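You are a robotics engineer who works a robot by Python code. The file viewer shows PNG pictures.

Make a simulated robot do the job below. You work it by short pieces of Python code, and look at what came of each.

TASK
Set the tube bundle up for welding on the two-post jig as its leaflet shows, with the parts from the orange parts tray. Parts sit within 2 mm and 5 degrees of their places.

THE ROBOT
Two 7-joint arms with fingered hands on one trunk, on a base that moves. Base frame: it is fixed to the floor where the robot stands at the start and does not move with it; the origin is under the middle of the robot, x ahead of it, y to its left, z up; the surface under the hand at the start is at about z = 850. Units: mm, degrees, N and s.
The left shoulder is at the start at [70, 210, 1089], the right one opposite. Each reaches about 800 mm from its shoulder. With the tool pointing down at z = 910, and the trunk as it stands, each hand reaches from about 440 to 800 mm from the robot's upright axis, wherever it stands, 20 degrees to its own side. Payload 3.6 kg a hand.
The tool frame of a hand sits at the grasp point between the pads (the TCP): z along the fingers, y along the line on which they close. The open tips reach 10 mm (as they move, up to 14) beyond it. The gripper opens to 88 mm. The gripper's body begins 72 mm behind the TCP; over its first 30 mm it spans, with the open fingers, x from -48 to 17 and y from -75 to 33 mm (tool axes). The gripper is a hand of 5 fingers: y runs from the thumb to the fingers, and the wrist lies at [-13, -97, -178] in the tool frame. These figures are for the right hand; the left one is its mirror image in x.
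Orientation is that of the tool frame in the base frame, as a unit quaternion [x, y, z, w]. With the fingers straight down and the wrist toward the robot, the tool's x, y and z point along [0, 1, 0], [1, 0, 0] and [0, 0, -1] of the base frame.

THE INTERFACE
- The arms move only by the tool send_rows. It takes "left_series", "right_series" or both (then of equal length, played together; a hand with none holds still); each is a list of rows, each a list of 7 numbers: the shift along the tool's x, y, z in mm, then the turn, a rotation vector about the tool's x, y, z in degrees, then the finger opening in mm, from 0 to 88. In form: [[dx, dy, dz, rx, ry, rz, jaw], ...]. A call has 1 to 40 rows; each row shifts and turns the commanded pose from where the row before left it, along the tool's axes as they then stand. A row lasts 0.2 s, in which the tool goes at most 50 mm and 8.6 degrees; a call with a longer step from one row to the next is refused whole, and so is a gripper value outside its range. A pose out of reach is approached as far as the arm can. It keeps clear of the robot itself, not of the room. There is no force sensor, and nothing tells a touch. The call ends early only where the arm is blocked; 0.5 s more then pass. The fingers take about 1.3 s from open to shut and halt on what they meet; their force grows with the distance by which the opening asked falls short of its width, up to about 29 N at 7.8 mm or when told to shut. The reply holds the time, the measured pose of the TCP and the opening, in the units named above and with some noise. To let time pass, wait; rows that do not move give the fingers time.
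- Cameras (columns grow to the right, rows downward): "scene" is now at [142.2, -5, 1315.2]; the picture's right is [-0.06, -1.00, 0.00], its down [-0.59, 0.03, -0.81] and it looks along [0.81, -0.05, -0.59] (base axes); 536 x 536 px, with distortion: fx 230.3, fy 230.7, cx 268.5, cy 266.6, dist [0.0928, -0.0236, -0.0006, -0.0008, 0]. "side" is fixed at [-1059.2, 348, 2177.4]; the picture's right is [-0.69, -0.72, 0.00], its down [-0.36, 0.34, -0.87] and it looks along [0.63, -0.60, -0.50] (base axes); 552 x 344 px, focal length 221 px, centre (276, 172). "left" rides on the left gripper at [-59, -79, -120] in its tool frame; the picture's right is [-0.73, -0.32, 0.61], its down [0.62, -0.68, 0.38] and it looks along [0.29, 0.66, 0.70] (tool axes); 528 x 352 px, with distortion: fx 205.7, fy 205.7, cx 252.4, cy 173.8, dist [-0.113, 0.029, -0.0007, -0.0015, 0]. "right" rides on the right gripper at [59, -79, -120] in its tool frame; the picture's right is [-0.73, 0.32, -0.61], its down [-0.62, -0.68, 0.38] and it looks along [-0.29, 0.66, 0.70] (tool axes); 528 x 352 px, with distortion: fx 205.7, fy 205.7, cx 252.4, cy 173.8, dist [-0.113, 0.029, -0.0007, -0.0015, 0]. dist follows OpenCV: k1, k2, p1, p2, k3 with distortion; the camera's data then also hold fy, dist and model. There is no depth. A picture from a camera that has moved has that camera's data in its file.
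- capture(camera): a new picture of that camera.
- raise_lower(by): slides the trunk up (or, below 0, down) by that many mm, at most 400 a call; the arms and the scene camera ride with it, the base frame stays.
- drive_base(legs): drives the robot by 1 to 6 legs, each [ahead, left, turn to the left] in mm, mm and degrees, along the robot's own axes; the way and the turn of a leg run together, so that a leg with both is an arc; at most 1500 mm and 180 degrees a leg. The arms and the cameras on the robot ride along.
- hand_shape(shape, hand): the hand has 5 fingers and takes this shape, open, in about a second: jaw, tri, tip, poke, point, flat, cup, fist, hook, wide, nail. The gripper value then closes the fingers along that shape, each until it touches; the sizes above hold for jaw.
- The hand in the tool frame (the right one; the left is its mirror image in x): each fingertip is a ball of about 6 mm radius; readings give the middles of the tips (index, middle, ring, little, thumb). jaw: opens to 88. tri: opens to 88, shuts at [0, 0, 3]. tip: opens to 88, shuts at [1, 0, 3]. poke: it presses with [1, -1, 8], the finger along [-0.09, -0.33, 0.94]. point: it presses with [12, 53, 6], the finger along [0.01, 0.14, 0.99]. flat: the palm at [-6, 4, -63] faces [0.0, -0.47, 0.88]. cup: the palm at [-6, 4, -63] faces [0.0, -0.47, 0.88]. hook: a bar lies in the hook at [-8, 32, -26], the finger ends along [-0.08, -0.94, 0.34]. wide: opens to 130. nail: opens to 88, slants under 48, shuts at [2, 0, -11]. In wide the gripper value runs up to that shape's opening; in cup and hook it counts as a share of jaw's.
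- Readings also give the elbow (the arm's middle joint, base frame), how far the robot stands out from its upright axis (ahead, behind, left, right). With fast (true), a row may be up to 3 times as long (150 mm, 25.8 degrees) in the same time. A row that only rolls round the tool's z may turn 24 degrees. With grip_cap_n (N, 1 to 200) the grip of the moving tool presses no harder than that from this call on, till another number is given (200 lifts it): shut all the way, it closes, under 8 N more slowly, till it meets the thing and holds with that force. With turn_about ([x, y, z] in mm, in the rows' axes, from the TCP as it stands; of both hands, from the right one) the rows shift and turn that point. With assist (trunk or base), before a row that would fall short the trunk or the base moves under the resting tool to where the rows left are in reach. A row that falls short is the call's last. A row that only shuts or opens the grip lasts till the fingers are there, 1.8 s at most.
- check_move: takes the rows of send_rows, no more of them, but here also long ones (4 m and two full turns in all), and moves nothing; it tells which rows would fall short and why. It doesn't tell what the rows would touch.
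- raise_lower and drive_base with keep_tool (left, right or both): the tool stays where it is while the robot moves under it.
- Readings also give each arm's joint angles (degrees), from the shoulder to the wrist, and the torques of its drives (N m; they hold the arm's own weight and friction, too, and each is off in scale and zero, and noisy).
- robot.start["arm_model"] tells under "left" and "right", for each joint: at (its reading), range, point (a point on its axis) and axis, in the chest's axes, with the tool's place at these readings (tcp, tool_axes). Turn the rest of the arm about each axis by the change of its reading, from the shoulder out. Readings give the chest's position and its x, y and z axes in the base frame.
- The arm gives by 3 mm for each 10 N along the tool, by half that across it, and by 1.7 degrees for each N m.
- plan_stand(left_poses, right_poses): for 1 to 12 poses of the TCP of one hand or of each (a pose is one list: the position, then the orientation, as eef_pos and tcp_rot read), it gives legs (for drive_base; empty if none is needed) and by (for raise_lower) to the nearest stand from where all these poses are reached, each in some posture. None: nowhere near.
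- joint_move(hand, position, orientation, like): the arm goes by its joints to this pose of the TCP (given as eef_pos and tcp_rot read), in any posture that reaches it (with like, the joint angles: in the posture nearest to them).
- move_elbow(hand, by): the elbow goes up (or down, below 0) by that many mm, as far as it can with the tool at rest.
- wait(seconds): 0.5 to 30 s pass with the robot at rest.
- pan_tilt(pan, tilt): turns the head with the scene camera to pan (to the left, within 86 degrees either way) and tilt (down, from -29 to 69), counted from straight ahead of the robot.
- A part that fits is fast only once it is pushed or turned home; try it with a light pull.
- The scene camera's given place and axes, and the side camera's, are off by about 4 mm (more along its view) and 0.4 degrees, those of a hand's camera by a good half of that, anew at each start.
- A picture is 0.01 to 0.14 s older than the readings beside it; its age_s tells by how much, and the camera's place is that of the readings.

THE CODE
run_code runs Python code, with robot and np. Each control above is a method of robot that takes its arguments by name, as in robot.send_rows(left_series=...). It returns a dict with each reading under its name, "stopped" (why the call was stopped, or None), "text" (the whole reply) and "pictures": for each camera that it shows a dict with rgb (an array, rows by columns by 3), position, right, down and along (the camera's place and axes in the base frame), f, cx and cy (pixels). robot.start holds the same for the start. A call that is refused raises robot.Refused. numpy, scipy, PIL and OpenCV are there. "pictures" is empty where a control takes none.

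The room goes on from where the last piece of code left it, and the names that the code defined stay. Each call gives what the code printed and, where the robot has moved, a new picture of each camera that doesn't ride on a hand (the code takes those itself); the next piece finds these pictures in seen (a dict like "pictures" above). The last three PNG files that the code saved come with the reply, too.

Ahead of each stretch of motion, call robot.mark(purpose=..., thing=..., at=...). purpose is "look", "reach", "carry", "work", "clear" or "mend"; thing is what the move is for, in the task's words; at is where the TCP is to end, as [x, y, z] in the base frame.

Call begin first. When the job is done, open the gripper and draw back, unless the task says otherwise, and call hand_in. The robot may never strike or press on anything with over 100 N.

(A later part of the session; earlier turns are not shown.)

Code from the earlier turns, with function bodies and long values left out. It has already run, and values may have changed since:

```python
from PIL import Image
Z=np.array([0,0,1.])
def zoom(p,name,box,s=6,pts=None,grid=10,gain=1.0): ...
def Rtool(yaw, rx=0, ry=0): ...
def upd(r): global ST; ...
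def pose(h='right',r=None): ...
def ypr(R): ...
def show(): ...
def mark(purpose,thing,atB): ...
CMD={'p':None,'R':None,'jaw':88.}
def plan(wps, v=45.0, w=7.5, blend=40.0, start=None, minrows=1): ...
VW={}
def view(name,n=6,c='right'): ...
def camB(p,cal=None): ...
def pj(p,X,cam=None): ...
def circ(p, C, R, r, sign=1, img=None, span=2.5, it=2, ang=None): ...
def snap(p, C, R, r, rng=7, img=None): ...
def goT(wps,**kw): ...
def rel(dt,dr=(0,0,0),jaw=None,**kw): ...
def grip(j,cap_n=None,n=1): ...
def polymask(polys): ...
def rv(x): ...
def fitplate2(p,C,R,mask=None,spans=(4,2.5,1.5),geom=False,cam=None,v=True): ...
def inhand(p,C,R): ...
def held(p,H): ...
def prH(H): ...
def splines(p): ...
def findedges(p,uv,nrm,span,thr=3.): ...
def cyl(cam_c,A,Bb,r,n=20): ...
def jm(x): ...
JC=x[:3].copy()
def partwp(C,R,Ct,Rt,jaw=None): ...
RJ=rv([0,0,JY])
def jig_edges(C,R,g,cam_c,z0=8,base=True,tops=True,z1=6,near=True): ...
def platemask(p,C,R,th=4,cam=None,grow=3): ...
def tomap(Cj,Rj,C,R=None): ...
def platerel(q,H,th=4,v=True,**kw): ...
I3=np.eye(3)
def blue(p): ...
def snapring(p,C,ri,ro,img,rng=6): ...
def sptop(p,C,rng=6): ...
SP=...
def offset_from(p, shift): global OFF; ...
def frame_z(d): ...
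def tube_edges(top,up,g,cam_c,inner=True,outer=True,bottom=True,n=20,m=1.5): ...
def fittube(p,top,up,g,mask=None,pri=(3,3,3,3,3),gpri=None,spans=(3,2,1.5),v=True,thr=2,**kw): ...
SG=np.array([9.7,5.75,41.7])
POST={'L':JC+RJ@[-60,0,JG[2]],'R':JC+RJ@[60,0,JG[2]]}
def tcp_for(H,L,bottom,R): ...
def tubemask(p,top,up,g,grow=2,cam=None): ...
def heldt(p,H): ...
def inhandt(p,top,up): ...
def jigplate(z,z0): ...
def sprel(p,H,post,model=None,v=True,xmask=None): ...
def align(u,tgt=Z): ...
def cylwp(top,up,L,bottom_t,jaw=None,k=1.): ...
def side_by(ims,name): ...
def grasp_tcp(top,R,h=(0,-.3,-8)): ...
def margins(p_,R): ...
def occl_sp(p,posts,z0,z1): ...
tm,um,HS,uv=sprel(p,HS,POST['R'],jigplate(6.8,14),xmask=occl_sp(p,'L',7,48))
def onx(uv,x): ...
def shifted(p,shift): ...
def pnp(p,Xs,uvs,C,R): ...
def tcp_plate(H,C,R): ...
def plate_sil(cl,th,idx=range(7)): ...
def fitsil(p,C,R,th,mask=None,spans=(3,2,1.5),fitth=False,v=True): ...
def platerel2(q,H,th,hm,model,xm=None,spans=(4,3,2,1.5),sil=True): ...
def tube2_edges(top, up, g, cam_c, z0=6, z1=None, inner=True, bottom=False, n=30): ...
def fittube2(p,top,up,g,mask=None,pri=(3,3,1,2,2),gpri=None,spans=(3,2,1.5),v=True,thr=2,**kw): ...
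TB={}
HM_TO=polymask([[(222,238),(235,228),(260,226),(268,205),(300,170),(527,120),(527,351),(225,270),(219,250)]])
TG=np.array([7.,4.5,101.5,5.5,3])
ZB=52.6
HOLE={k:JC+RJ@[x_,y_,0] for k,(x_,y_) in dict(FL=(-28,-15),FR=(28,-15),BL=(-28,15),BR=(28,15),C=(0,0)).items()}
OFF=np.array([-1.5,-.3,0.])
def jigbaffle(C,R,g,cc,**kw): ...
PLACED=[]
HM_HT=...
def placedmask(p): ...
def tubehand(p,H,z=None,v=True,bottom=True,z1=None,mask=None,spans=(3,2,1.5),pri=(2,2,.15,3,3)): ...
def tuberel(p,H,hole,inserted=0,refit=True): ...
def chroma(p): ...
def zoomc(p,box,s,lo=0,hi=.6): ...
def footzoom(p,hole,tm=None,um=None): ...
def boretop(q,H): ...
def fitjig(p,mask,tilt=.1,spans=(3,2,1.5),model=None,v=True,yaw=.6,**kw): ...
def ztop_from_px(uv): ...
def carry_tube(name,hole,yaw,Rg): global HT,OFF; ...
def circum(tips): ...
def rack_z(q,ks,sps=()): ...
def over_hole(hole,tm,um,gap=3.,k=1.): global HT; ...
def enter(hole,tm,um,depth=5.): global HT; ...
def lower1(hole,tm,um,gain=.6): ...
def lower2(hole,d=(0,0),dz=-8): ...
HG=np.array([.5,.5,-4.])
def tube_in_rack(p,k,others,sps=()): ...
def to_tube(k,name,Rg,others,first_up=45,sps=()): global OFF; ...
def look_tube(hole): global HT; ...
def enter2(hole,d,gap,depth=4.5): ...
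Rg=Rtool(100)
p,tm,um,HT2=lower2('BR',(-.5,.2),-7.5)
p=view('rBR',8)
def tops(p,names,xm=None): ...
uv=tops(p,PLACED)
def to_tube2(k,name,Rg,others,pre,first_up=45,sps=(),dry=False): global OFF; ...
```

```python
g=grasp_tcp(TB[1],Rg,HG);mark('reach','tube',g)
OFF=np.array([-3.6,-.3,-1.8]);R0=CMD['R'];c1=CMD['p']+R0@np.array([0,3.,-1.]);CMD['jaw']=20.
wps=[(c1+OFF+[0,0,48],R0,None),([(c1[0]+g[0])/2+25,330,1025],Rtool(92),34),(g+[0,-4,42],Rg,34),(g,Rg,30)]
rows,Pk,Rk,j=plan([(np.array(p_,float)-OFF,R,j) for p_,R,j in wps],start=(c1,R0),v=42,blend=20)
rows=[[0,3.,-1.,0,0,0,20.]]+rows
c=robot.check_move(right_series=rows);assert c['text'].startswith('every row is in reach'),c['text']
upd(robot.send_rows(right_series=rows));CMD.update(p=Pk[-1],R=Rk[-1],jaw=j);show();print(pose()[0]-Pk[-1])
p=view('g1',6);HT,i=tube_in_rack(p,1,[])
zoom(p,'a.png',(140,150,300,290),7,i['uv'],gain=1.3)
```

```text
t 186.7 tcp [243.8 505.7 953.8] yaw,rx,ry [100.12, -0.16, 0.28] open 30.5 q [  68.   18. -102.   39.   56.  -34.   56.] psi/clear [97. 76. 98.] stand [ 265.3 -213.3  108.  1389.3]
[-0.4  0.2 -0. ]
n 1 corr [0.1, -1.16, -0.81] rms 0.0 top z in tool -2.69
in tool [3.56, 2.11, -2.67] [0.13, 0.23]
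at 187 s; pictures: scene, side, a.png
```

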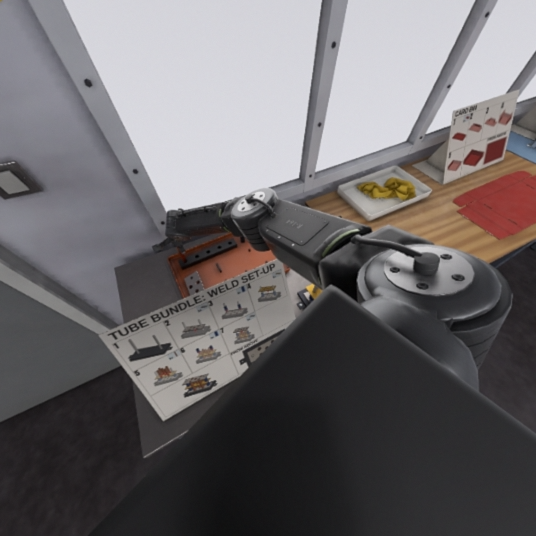

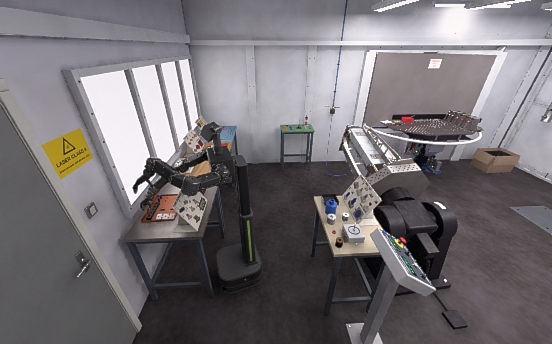

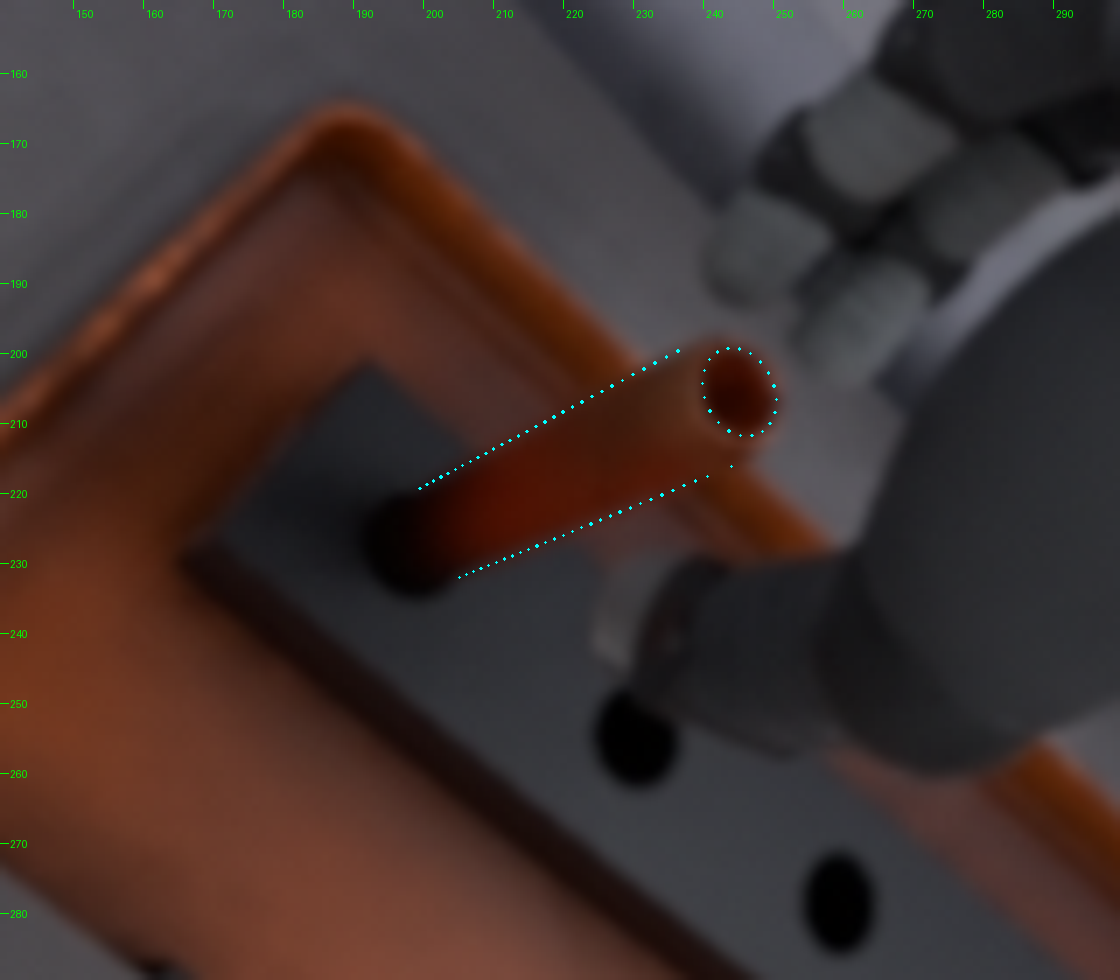

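```python
rel((2.2,1.7,1.4),v=8)
p=view('g1b',6);HT,i=tube_in_rack(p,1,[])
zoom(p,'a.png',(140,150,300,290),7,i['uv'],gain=1.6)
```

```text
rows 1 err [-1.93, 1.03, 0.2] [-0.04, 0.36, 0.12]
t 187.2 tcp [239.8 507.8 952.6] yaw,rx,ry [100.12, -0.02, 0.36] open 30.5 q [  67.   17. -101.   37.   57.  -33.   54.] psi/clear [100.  78. 100.] stand [ 265.  -213.3  108.  1389.3]
n 1 corr [0.2, -1.48, -0.95] rms 0.01 top z in tool -4.05
in tool [0.67, 0.63, -4.05] [0.2, 0.1]
at 187 s; pictures: scene, side, a.png
```

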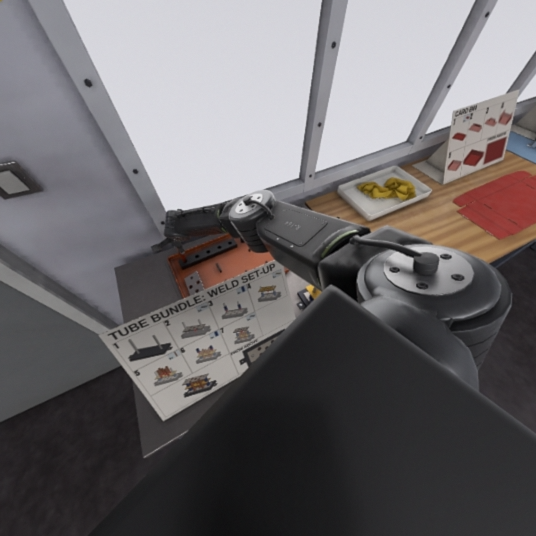

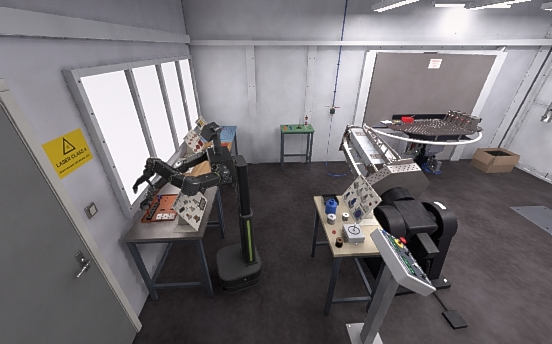

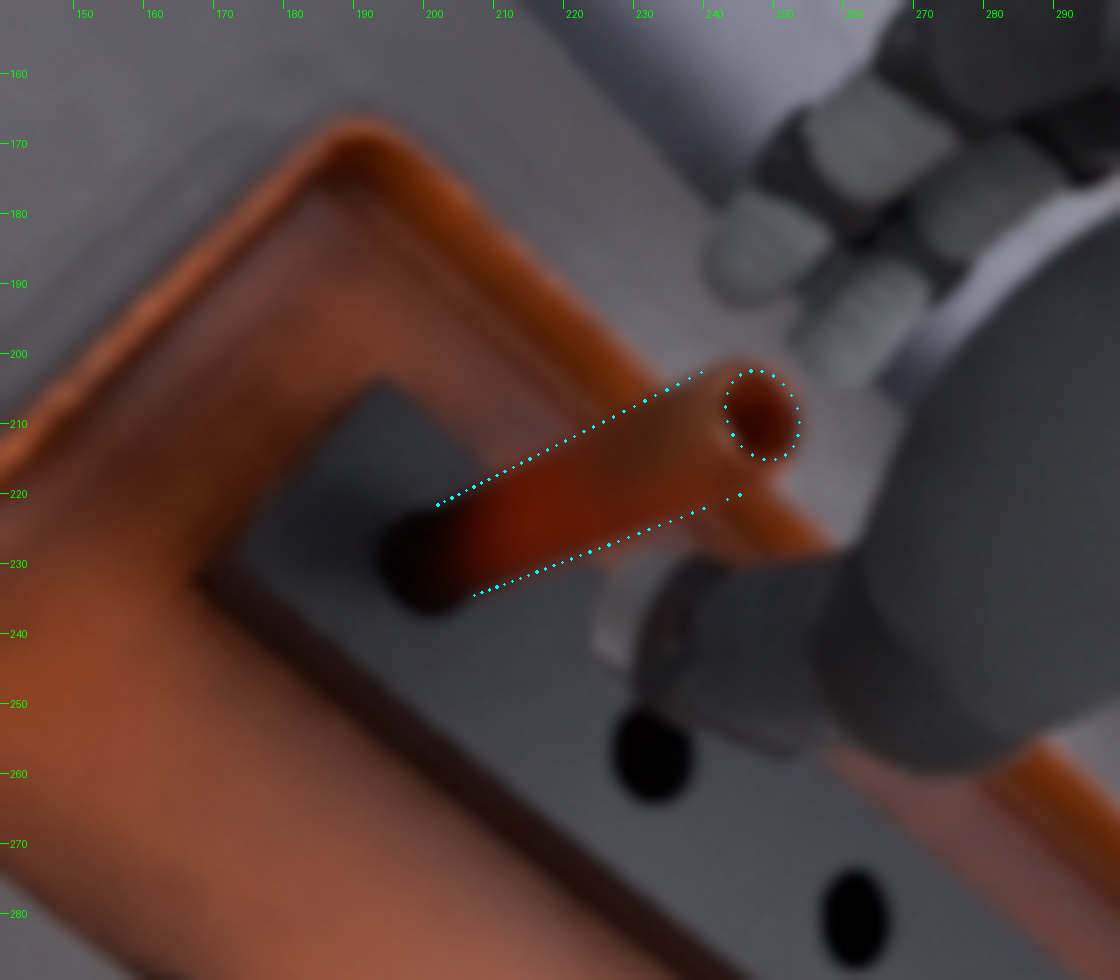

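```python
grip(0,8)
p=view('gg1',6);ZT=HT[0][2];b=boretop(p,HT);print(ZT,b,ztop_from_px(b),circum(p['tips']))
zoom(p,'a.png',(140,150,300,290),7,gain=1.7)
```

```text
t 188.8 tcp [240.2 508.1 952.2] yaw,rx,ry [100.12, -0.16, 0.28] open 7.8 q [  67.   17. -101.   37.   57.  -33.   54.] psi/clear [98. 76. 98.] stand [ 265.2 -213.1  108.  1389.3]
[[8.3, 11.1, 3.8], [-8.5, 6.9, 2.8], [-20.8, -6.0, -47.8], [-30.2, -7.0, -53.5], [-0.7, -10.3, 1.9]]
-4.04966947981963 [248.6 207.7] -4.153483146067421 [1.8 1.2]
at 189 s; pictures: scene, side, a.png
```

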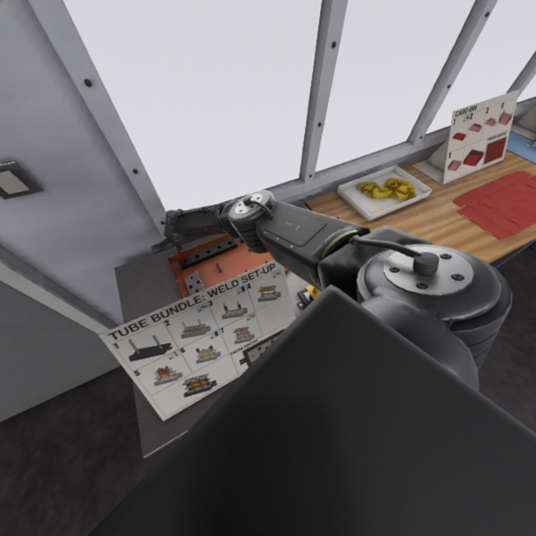

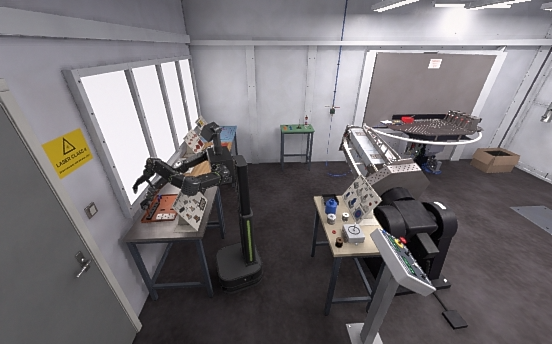

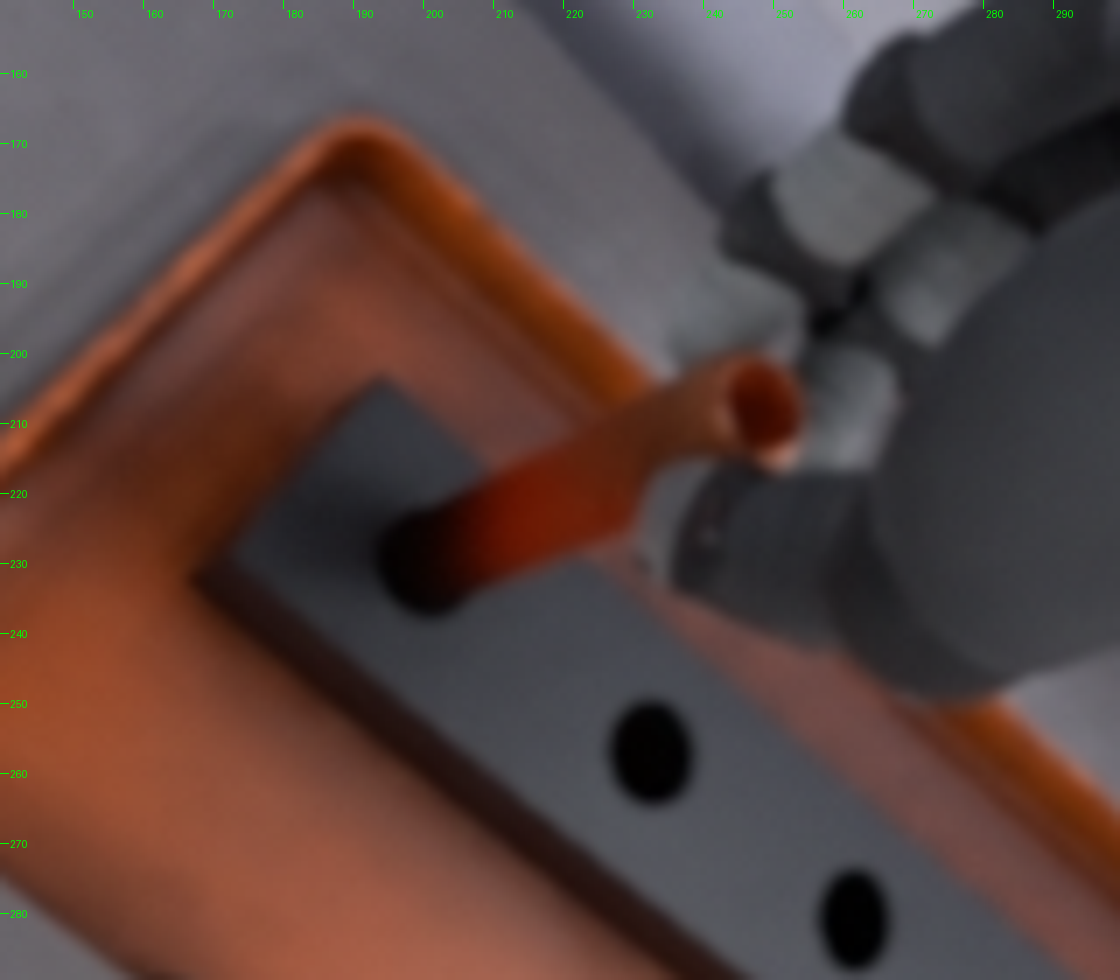

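```python
hole='C';mark('carry','tube',HOLE[hole]+[0,0,98])
H0=(np.array([2,1.6,-4.3]),np.array([.02,.05,-1]));OFF=np.array([-1.8,-.3,0.]);Rj=Rtool(90)
H0=(H0[0],H0[1]/np.linalg.norm(H0[1]))
h=tcp_for(H0,TG[2],HOLE[hole]+[1,12,ZB+13],Rj);c0=CMD['p']+np.array([-3.6,-.3,-1.8])*0+OFF
goT([(c0+[0,0,70],Rg,None),([(c0[0]+h[0])/2+60,370,1045],Rtool(94),None),([h[0],h[1]+90,h[2]+14],Rj,None),(h,Rj,None)],v=38,blend=35)
p,tm,um=look_tube(hole)
```

```text
rows 18 err [-2.12, 0.43, -1.67] [-0.11, -0.04, 0.0]
t 193.7 tcp [ 646.2  176.  1027.8] yaw,rx,ry [90.0, 0.11, -0.04] open 7.1 q [  77.  119. -123.  126.   18.  -26.   71.] psi/clear [122. 184. 342.] stand [ 267.3 -213.1  108.  1386. ]
bore [249.1 207.2] z by px -4.85 z used -4.05 circum [1.8 0.7]
  tube in tool [0.85, 2.18, -3.99] [0.63, 2.37] r [6.76, 4.81] n 87 med 0.073
jig shift [-1.69, 0.86, -1.36, -0.04] n 230 med 0.16
  foot rel hole [1.99, 14.04, 12.65] top [0.71, 18.21, 114.86] at baffle [2.15, 13.52] tilt [-0.72, 2.34]
at 194 s; pictures: scene, side, a.png
```

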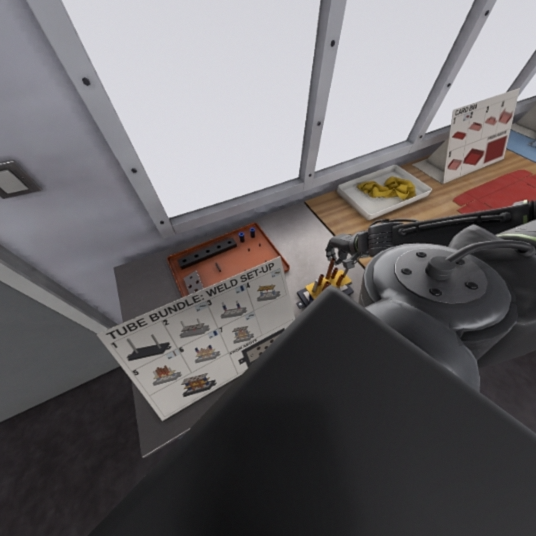

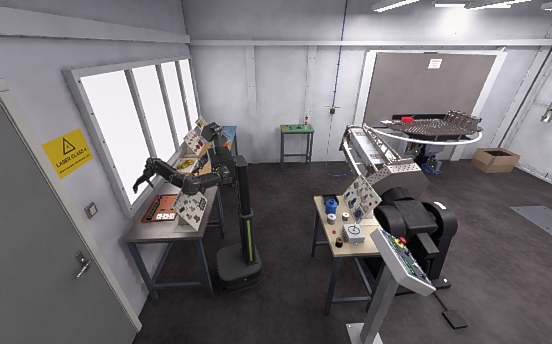

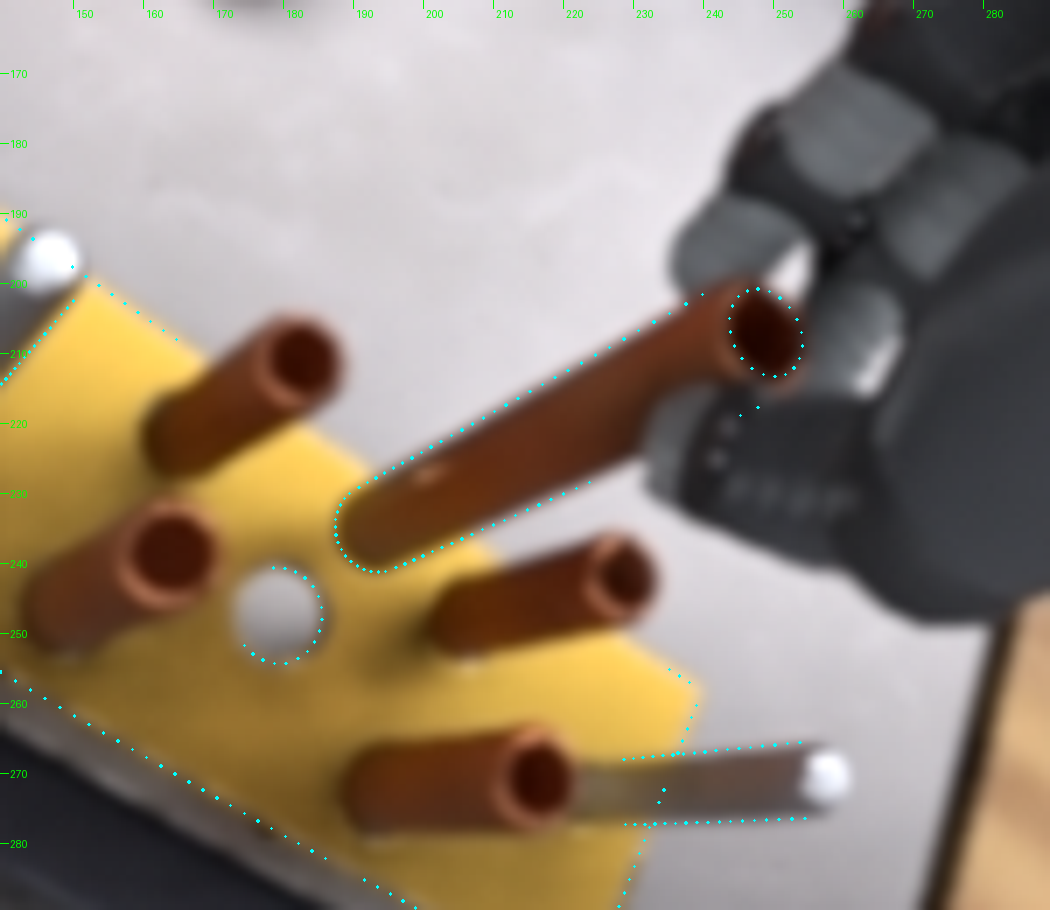

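```python
_=tops(p,PLACED,xm=HM_HT|tubemask(p,*heldt(p,HT),[7,0,TG[2]],3))
p,tm,um,HT2=over_hole('C',tm,um)
```

```text
jig shift [-1.72, 0.93, -1.6, -0.01] n 202 med 0.147
FL top height 104.46 side [-0.0, 0.0, -0.0] px [164.3 238.5]
FR top height 103.91 side [-0.08, 0.15, -0.0] px [216.8 270.7]
BL top height 103.78 side [0.76, -0.29, 0.0] px [183.2 210.8]
BR top height 104.09 side [-0.12, 0.13, -0.0] px [229.5 241.8]
rows 5 err [-3.03, 1.79, -1.7] [-0.08, 0.13, -0.14]
t 195.2 tcp [ 644.5  159.3 1018.1] yaw,rx,ry [89.84, -2.25, 0.85] open 7.2 q [  83.  124. -131.  126.   10.  -23.   73.] psi/clear [121. 193. 342.] stand [ 267.2 -213.2  108.  1386. ]
[249.2 206.8]
  tube in tool [0.64, 2.35, -4.0] [1.51, 2.37] r [7.12, 4.91] n 69 med 0.084
jig shift [-0.83, 0.17, -2.56, -0.25] n 217 med 0.173
  foot rel hole [1.86, 0.08, 3.32] top [0.59, 0.1, 105.61] at baffle [1.9, 0.08] tilt [-0.71, 0.01]
at 195 s; pictures: scene, side, a.png
```

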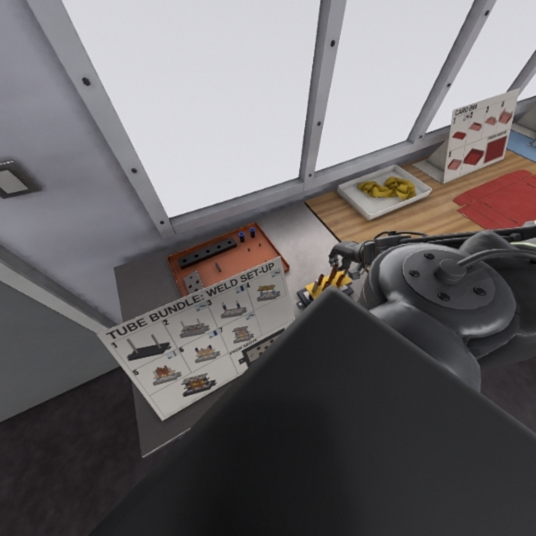

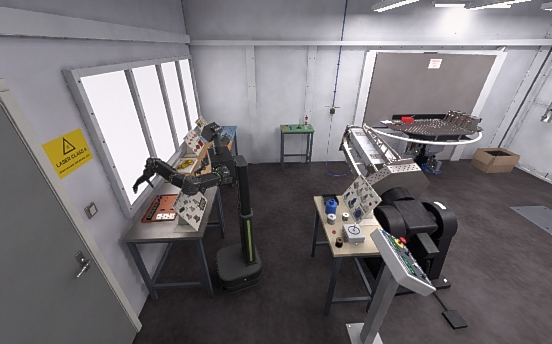

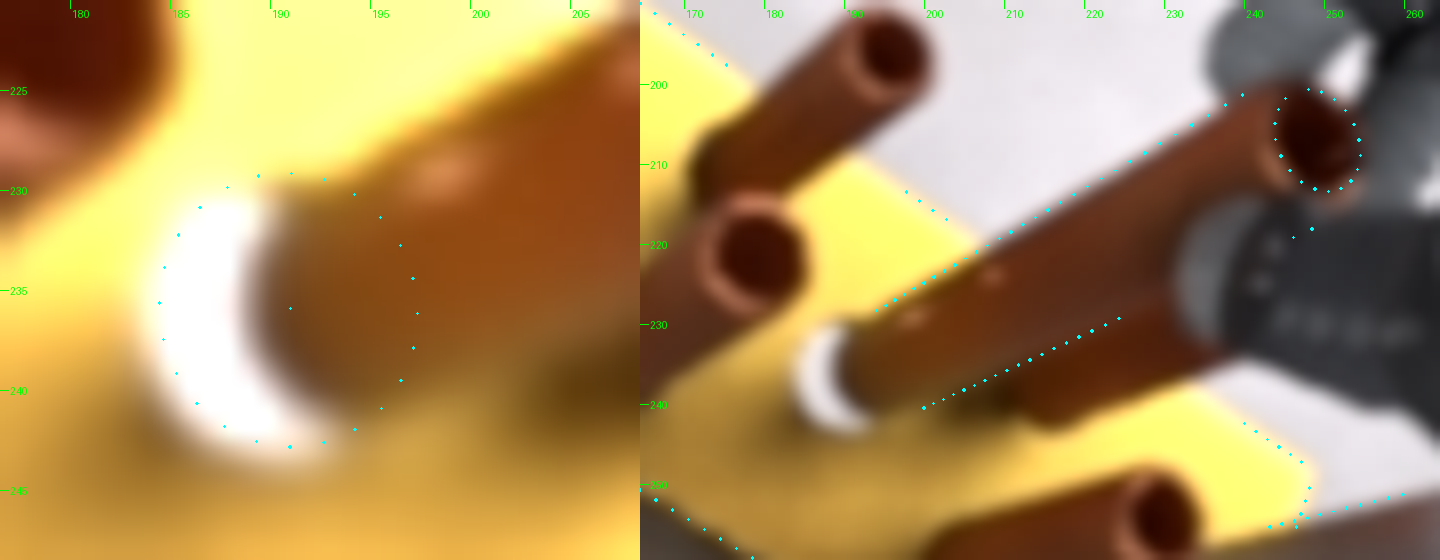

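```python
_=tuberel(p,HT,'C',refit=False)
p,tm,um,HT2=enter2('C',(-.4,.3),3.3)
tm,um,_h,_=tuberel(p,HT,'C',4.5,refit=False)
```

```text
jig shift [-0.83, 0.18, -2.55, -0.25] n 216 med 0.171
  foot rel hole [0.07, -0.08, 3.28] top [0.38, -0.07, 105.58] at baffle [0.06, -0.08] tilt [0.17, 0.01]
rows 4 err [-2.32, 0.83, -1.2] [-0.08, 0.13, -0.14]
t 196.6 tcp [ 644.8  158.6 1010.8] yaw,rx,ry [89.84, -2.25, 0.85] open 7.2 q [  85.  123. -133.  126.    9.  -23.   73.] psi/clear [121. 191. 342.] stand [ 267.2 -213.1  108.  1386. ]
bore [249.2 206.8] [249.2 206.8]
  tube in tool [0.59, 2.32, -4.01] [1.24, 2.4] r [7.16, 4.89] n 67 med 0.096
jig shift [-0.89, 0.3, -1.0, -0.08] n 216 med 0.182
  foot rel hole [0.99, 0.01, -3.87] top [0.01, 0.01, 98.42] at baffle [0.95, 0.01] tilt [-0.55, -0.0]
jig shift [-0.89, 0.3, -1.0, -0.08] n 216 med 0.182
  foot rel hole [-0.36, -0.06, -3.9] top [-0.25, -0.13, 98.4] at baffle [-0.36, -0.07] tilt [0.06, -0.04]
at 197 s; pictures: scene, side, a.png
```

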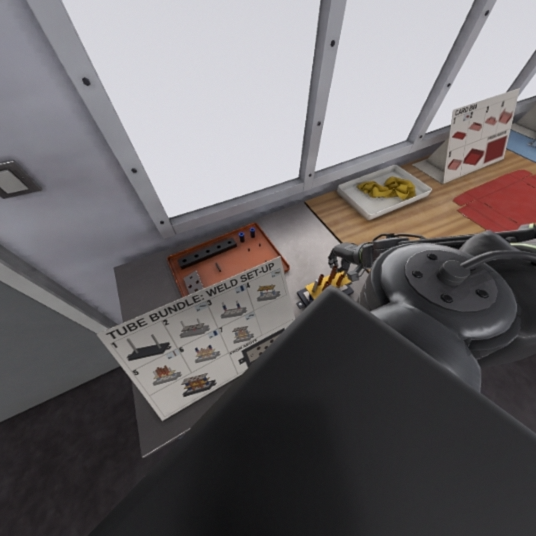

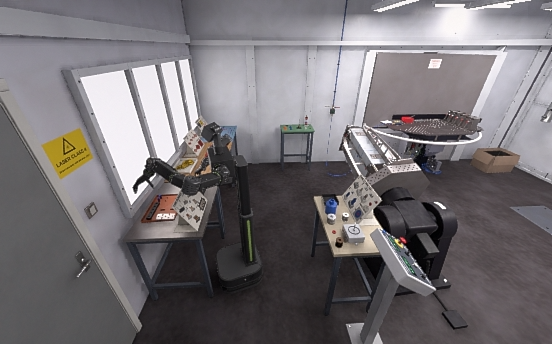

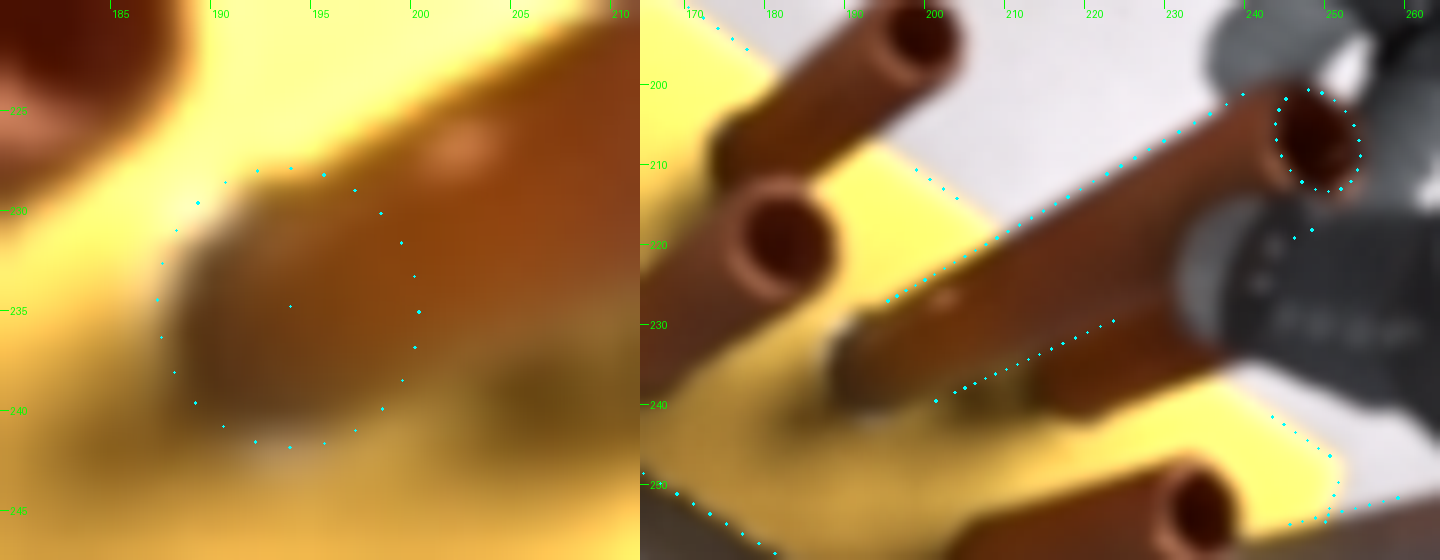

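```python
p,tm,um,HT2=lower1('C',tm,um,0.)
tm,um,_h,_=tuberel(p,HT,'C',43,refit=False)
```

```text
rows 5 err [-2.49, 1.34, -0.69] [-0.08, 0.13, -0.14]
t 198.0 tcp [644.7 159.1 972.2] yaw,rx,ry [89.84, -2.25, 0.85] open 7.2 q [  96.  122. -146.  120.    2.  -23.   76.] psi/clear [119. 178. 342.] stand [ 267.3 -213.1  108.  1386. ]
bore [249.3 206.9]
  tube in tool [0.75, 2.44, -4.0] [1.09, 2.37] r [6.79, 4.83] n 59 med 0.081
jig shift [0.62, -0.71, -1.31, -0.28] n 191 med 0.144
  foot rel hole [-0.15, 0.1, -42.86] top [-0.88, 0.02, 59.44] at baffle [-0.46, 0.07] tilt [-0.41, -0.04]
jig shift [0.62, -0.71, -1.31, -0.28] n 191 med 0.144
  foot rel hole [-1.08, -0.16, -42.88] top [-0.98, -0.24, 59.42] at baffle [-1.04, -0.19] tilt [0.06, -0.04]
at 198 s; pictures: scene, side, a.png
```

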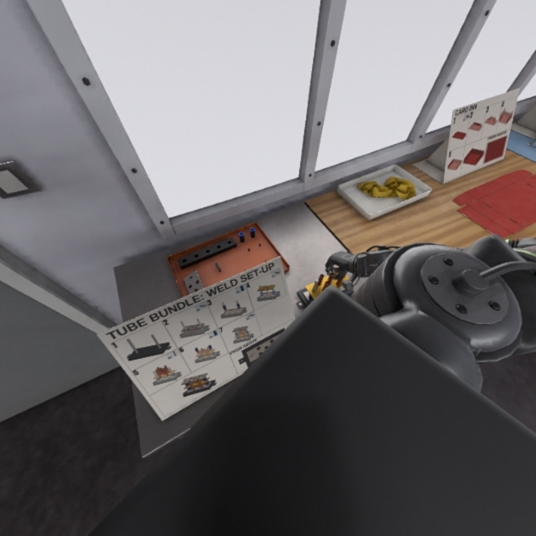

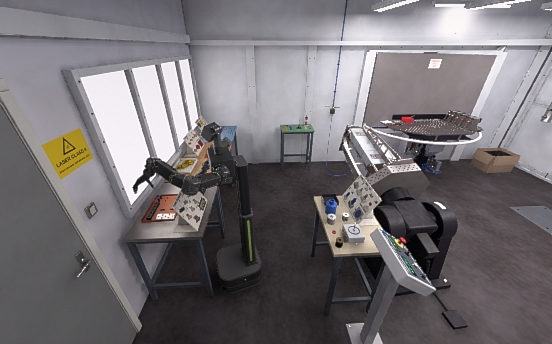

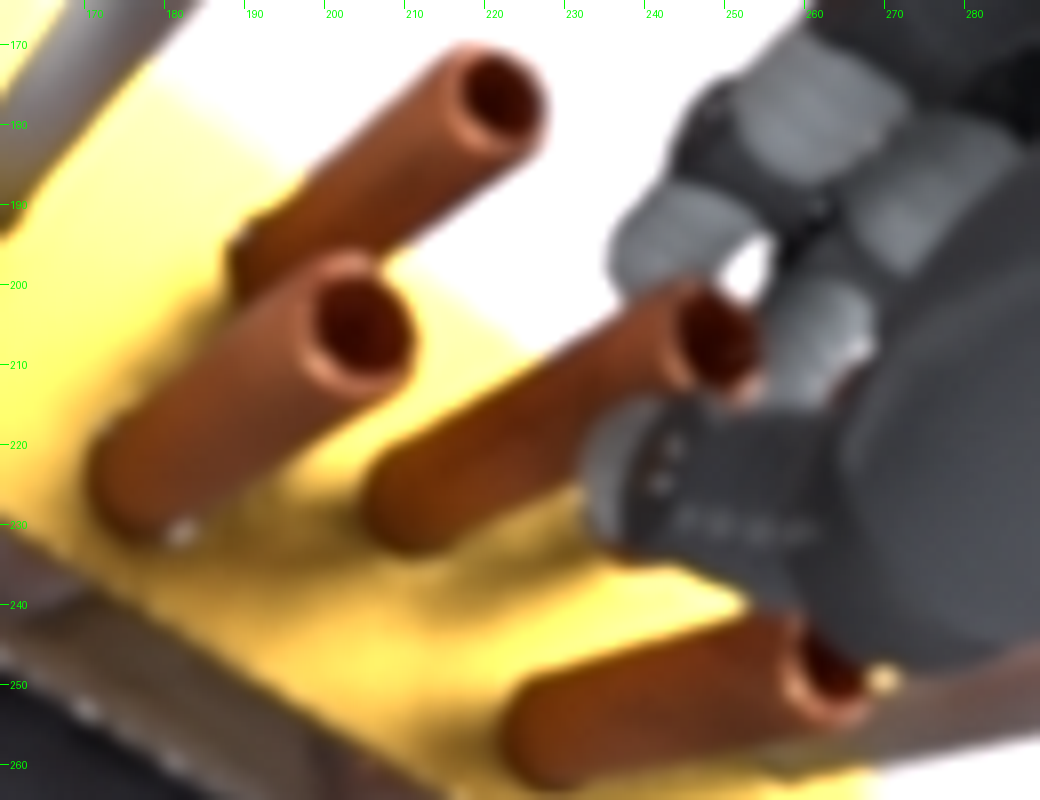

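```python
HT=HT2
p,tm,um,HT2=lower2('C',(.2,0),-7.5)
```

```text
rows 4 err [-2.74, 0.63, -0.19] [-0.08, 0.13, -0.14]
t 199.2 tcp [644.6 158.4 965.2] yaw,rx,ry [89.84, -2.25, 0.85] open 6.3 q [  92.  116. -148.  118.  -12.  -23.   94.] psi/clear [128. 176. 347.] stand [ 266.2 -215.7  108.  1391.4]
bore [249.3 206.9] [249.4 206.8] [[7.3, 10.4, 3.1], [-8.0, 7.1, 3.0], [-20.8, -4.2, -54.6], [-30.9, -5.4, -58.2], [-1.3, -9.1, 2.8]]
  tube in tool [0.63, 2.45, -4.01] [1.15, 2.38] r [6.99, 4.69] n 52 med 0.091
jig shift [-0.77, -0.09, -1.08, -0.38] n 188 med 0.15
  foot rel hole [0.14, 0.14, -50.2] top [-0.67, 0.09, 52.1] at baffle [-0.26, 0.12] tilt [-0.45, -0.03]
at 199 s; pictures: scene, side, a.png
```

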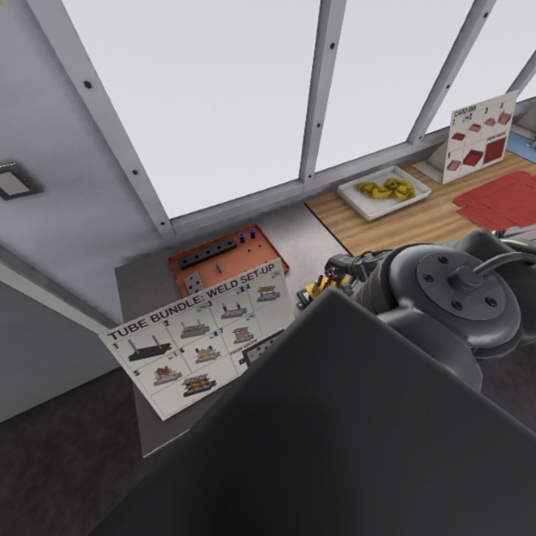

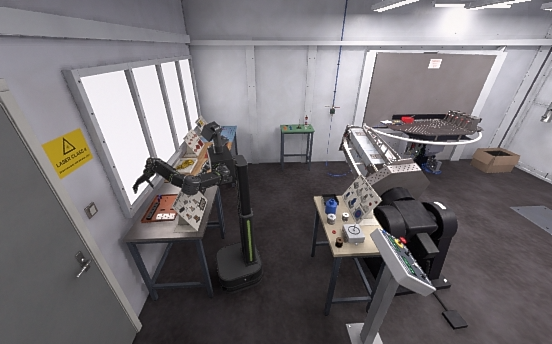

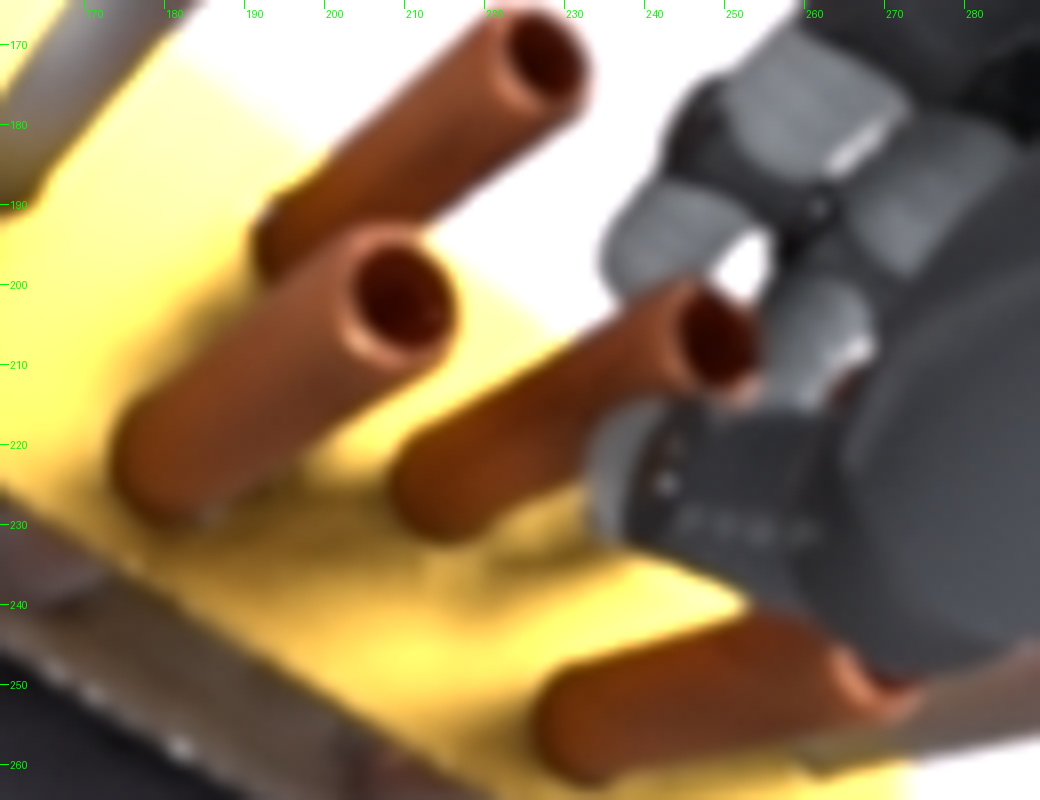

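```python
mark('clear','tube',CMD['p']+OFF)
grip(24)
PLACED.append('C')
p=view('rC',8)
uv=tops(p,['FL','BL','C'])
zoom(p,'a.png',(130,140,310,300),6,uv,gain=1.2)
print(SP,POST,SG,list(VW.keys()))
```

```text
t 200.8 tcp [644.5 158.4 965.4] yaw,rx,ry [89.84, -2.25, 0.85] open 22.6 q [  92.  116. -148.  118.  -12.  -23.   94.] psi/clear [128. 176. 347.] stand [ 266.2 -215.5  108.  1391.4]
[[7.4, 18.6, 3.9], [-6.7, 16.2, 3.2], [-21.4, -6.0, -47.2], [-30.2, -7.9, -52.4], [-0.2, -17.6, 3.0]]
jig shift [-0.84, 0.83, -1.43, 0.2] n 153 med 0.183
FL top height 103.1 side [0.56, -0.23, 0.0] px [211.  202.1]
BL top height 103.69 side [0.72, -0.21, 0.0] px [228.2 171.6]
C top height 103.65 side [0.3, -0.2, 0.0] px [249.3 207.7]
{'nl': array([482.4, 459.7, 895. ]), 'nr': array([532.2, 462.6, 895. ]), 'fl': array([479. , 519.6, 895. ]), 'fr': array([528.8, 522.4, 895. ])} {'L': array([585.6, 159.3, 984.8]), 'R': array([705.6, 160.2, 984.8])} [ 9.7  5.8 41.3] ['p0', 'p1', 'p2', 'b1', 'b2', 'b3', 'b4', 'b5', 'b6', 'b7', 'j1', 'j2', 'j3', 'j4', 'j5', 's1', 's2', 's3', 's4', 's5', 's6', 's7', 's8', 's9', 's10', 's11', 's12', 'y1', 'y2', 'y3', 'y4', 'y5', 'y6', 'y7', 'y8', 'y9', 'y10', 'y11', 'y12', 'y13', 't1', 't2', 't3', 't4', 't5', 't6', 't7', 't8', 't9', 't10', 't11', 't12', 't13', 'g4', 't14', 'hFR', 'oFR', 'eFR', 'lFR', 'mFR', 't15', 'g3', 't16', 'hBL', 'oBL', 'eBL', 'lBL', 'mBL', 'rBL', 'g2', 'gg2', 'hBR', 'oBR', 'eBR', 'lBR', 'mBR', 'rBR', 'g1', 'g1b', 'gg1', 'hC', 'oC', 'eC', 'lC', 'mC', 'rC']
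at 201 s; pictures: scene, side, a.png
```

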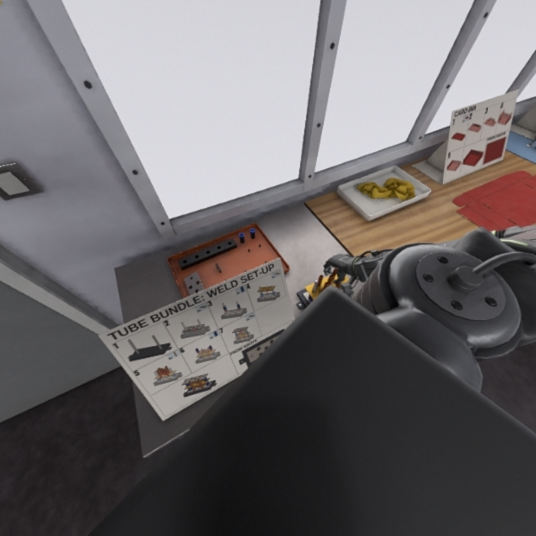

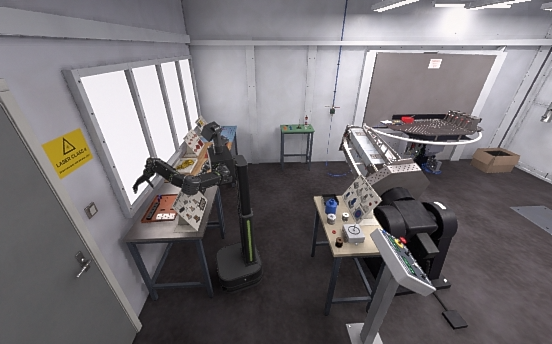

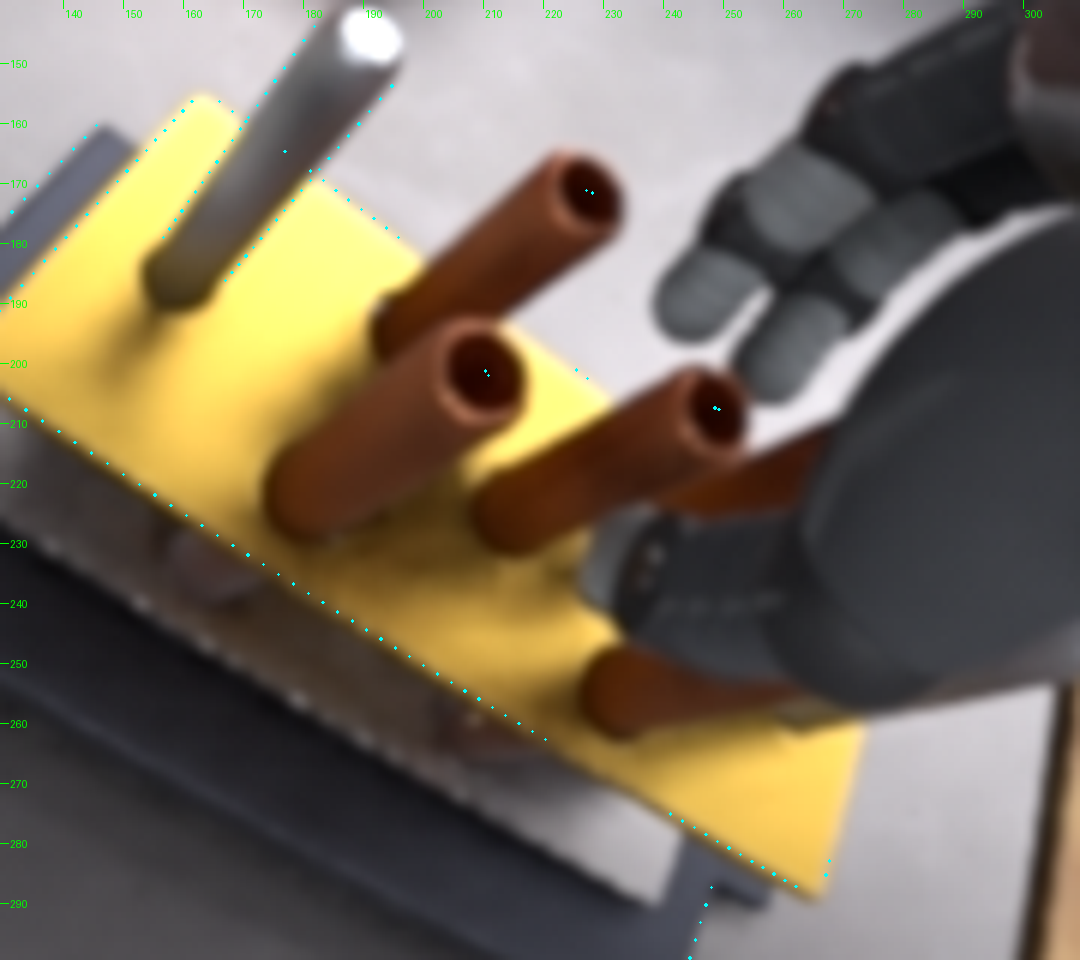

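```python
for k in ['s%d'%i for i in range(1,13)]:
    q=VW[k];print(k,q['tcp'][0].round(1),np.round(ypr(q['tcp'][1]),1),q['open'],q['tips'][[0,1,4]].tolist())
ims=[zoom(VW[k],None,(150,140,310,290),3,gain=1.5) for k in ['s1','s2','s3','s4','s5','s6','s7','s8','s9','s10','s11','s12']]
im=Image.new('RGB',(480*4,450*3))
for n,i_ in enumerate(ims): im.paste(i_,(480*(n%4),450*(n//4)))
im.save('a.png');print(HS)
```

```text
s1 [529.4 470.6 984.9] [107.8   0.    0.2] 79.6 [[8.1, 49.2, 2.5], [-7.6, 49.8, 4.0], [0.1, -49.4, 1.6]]
s2 [532.9 461.8 908. ] [107.8  -0.    0.4] 39.6 [[7.1, 25.0, 3.0], [-8.0, 24.5, 2.9], [0.7, -24.6, 1.9]]
s3 [531.  464.  887.6] [107.8   0.    0.2] 12.5 [[8.0, 10.3, 4.1], [-7.2, 9.4, 3.4], [0.6, -15.3, 2.1]]
s4 [ 584.9  162.1 1025.9] [99.8 -0.1 -0.1] 9.5 [[7.4, 9.2, 3.9], [-7.6, 9.4, 2.8], [0.0, -14.3, 2.0]]
s5 [ 584.1  161.  1008.7] [99.7 -2.5  3.9] 10.8 [[7.8, 8.6, 2.5], [-7.6, 9.4, 2.8], [0.4, -14.8, 2.3]]
s6 [583.6 161.6 937. ] [99.7 -2.5  3.9] 10.8 [[7.9, 9.2, 3.4], [-7.6, 9.4, 2.8], [0.8, -14.2, 2.0]]
s7 [583.5 161.8 936.9] [99.6 -2.3  4. ] 36.2 [[8.4, 24.2, 3.5], [-7.0, 24.0, 3.5], [-0.1, -24.5, 3.0]]
s8 [482.3 460.4 888.9] [107.8  -0.2   0.3] 36.0 [[8.4, 24.2, 3.5], [-7.5, 23.6, 3.2], [-0.3, -25.2, 2.3]]
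s9 [482.9 460.9 888.8] [107.8  -0.2   0.2] 12.0 [[6.7, 11.8, 3.2], [-8.0, 9.1, 3.1], [-0.2, -14.2, 2.1]]
s10 [ 705.6  163.6 1029.2] [78.1 -0.1  0.2] 10.8 [[8.6, 11.4, 2.8], [-8.0, 9.1, 3.1], [0.3, -13.8, 3.0]]
s11 [ 704.9  159.4 1007.4] [78.1 -1.6  1.2] 10.9 [[6.9, 11.8, 3.1], [-6.8, 9.0, 2.5], [0.3, -13.8, 3.0]]
s12 [703.4 160.5 933.6] [78.  -1.6  1.2] 36.0 [[8.5, 24.5, 2.2], [-6.8, 23.8, 2.6], [-0.2, -25.7, 2.8]]
(array([ 0.6,  0.2, -6.2]), array([ 0.,  0., -1.]))
at 201 s; pictures: a.png
```

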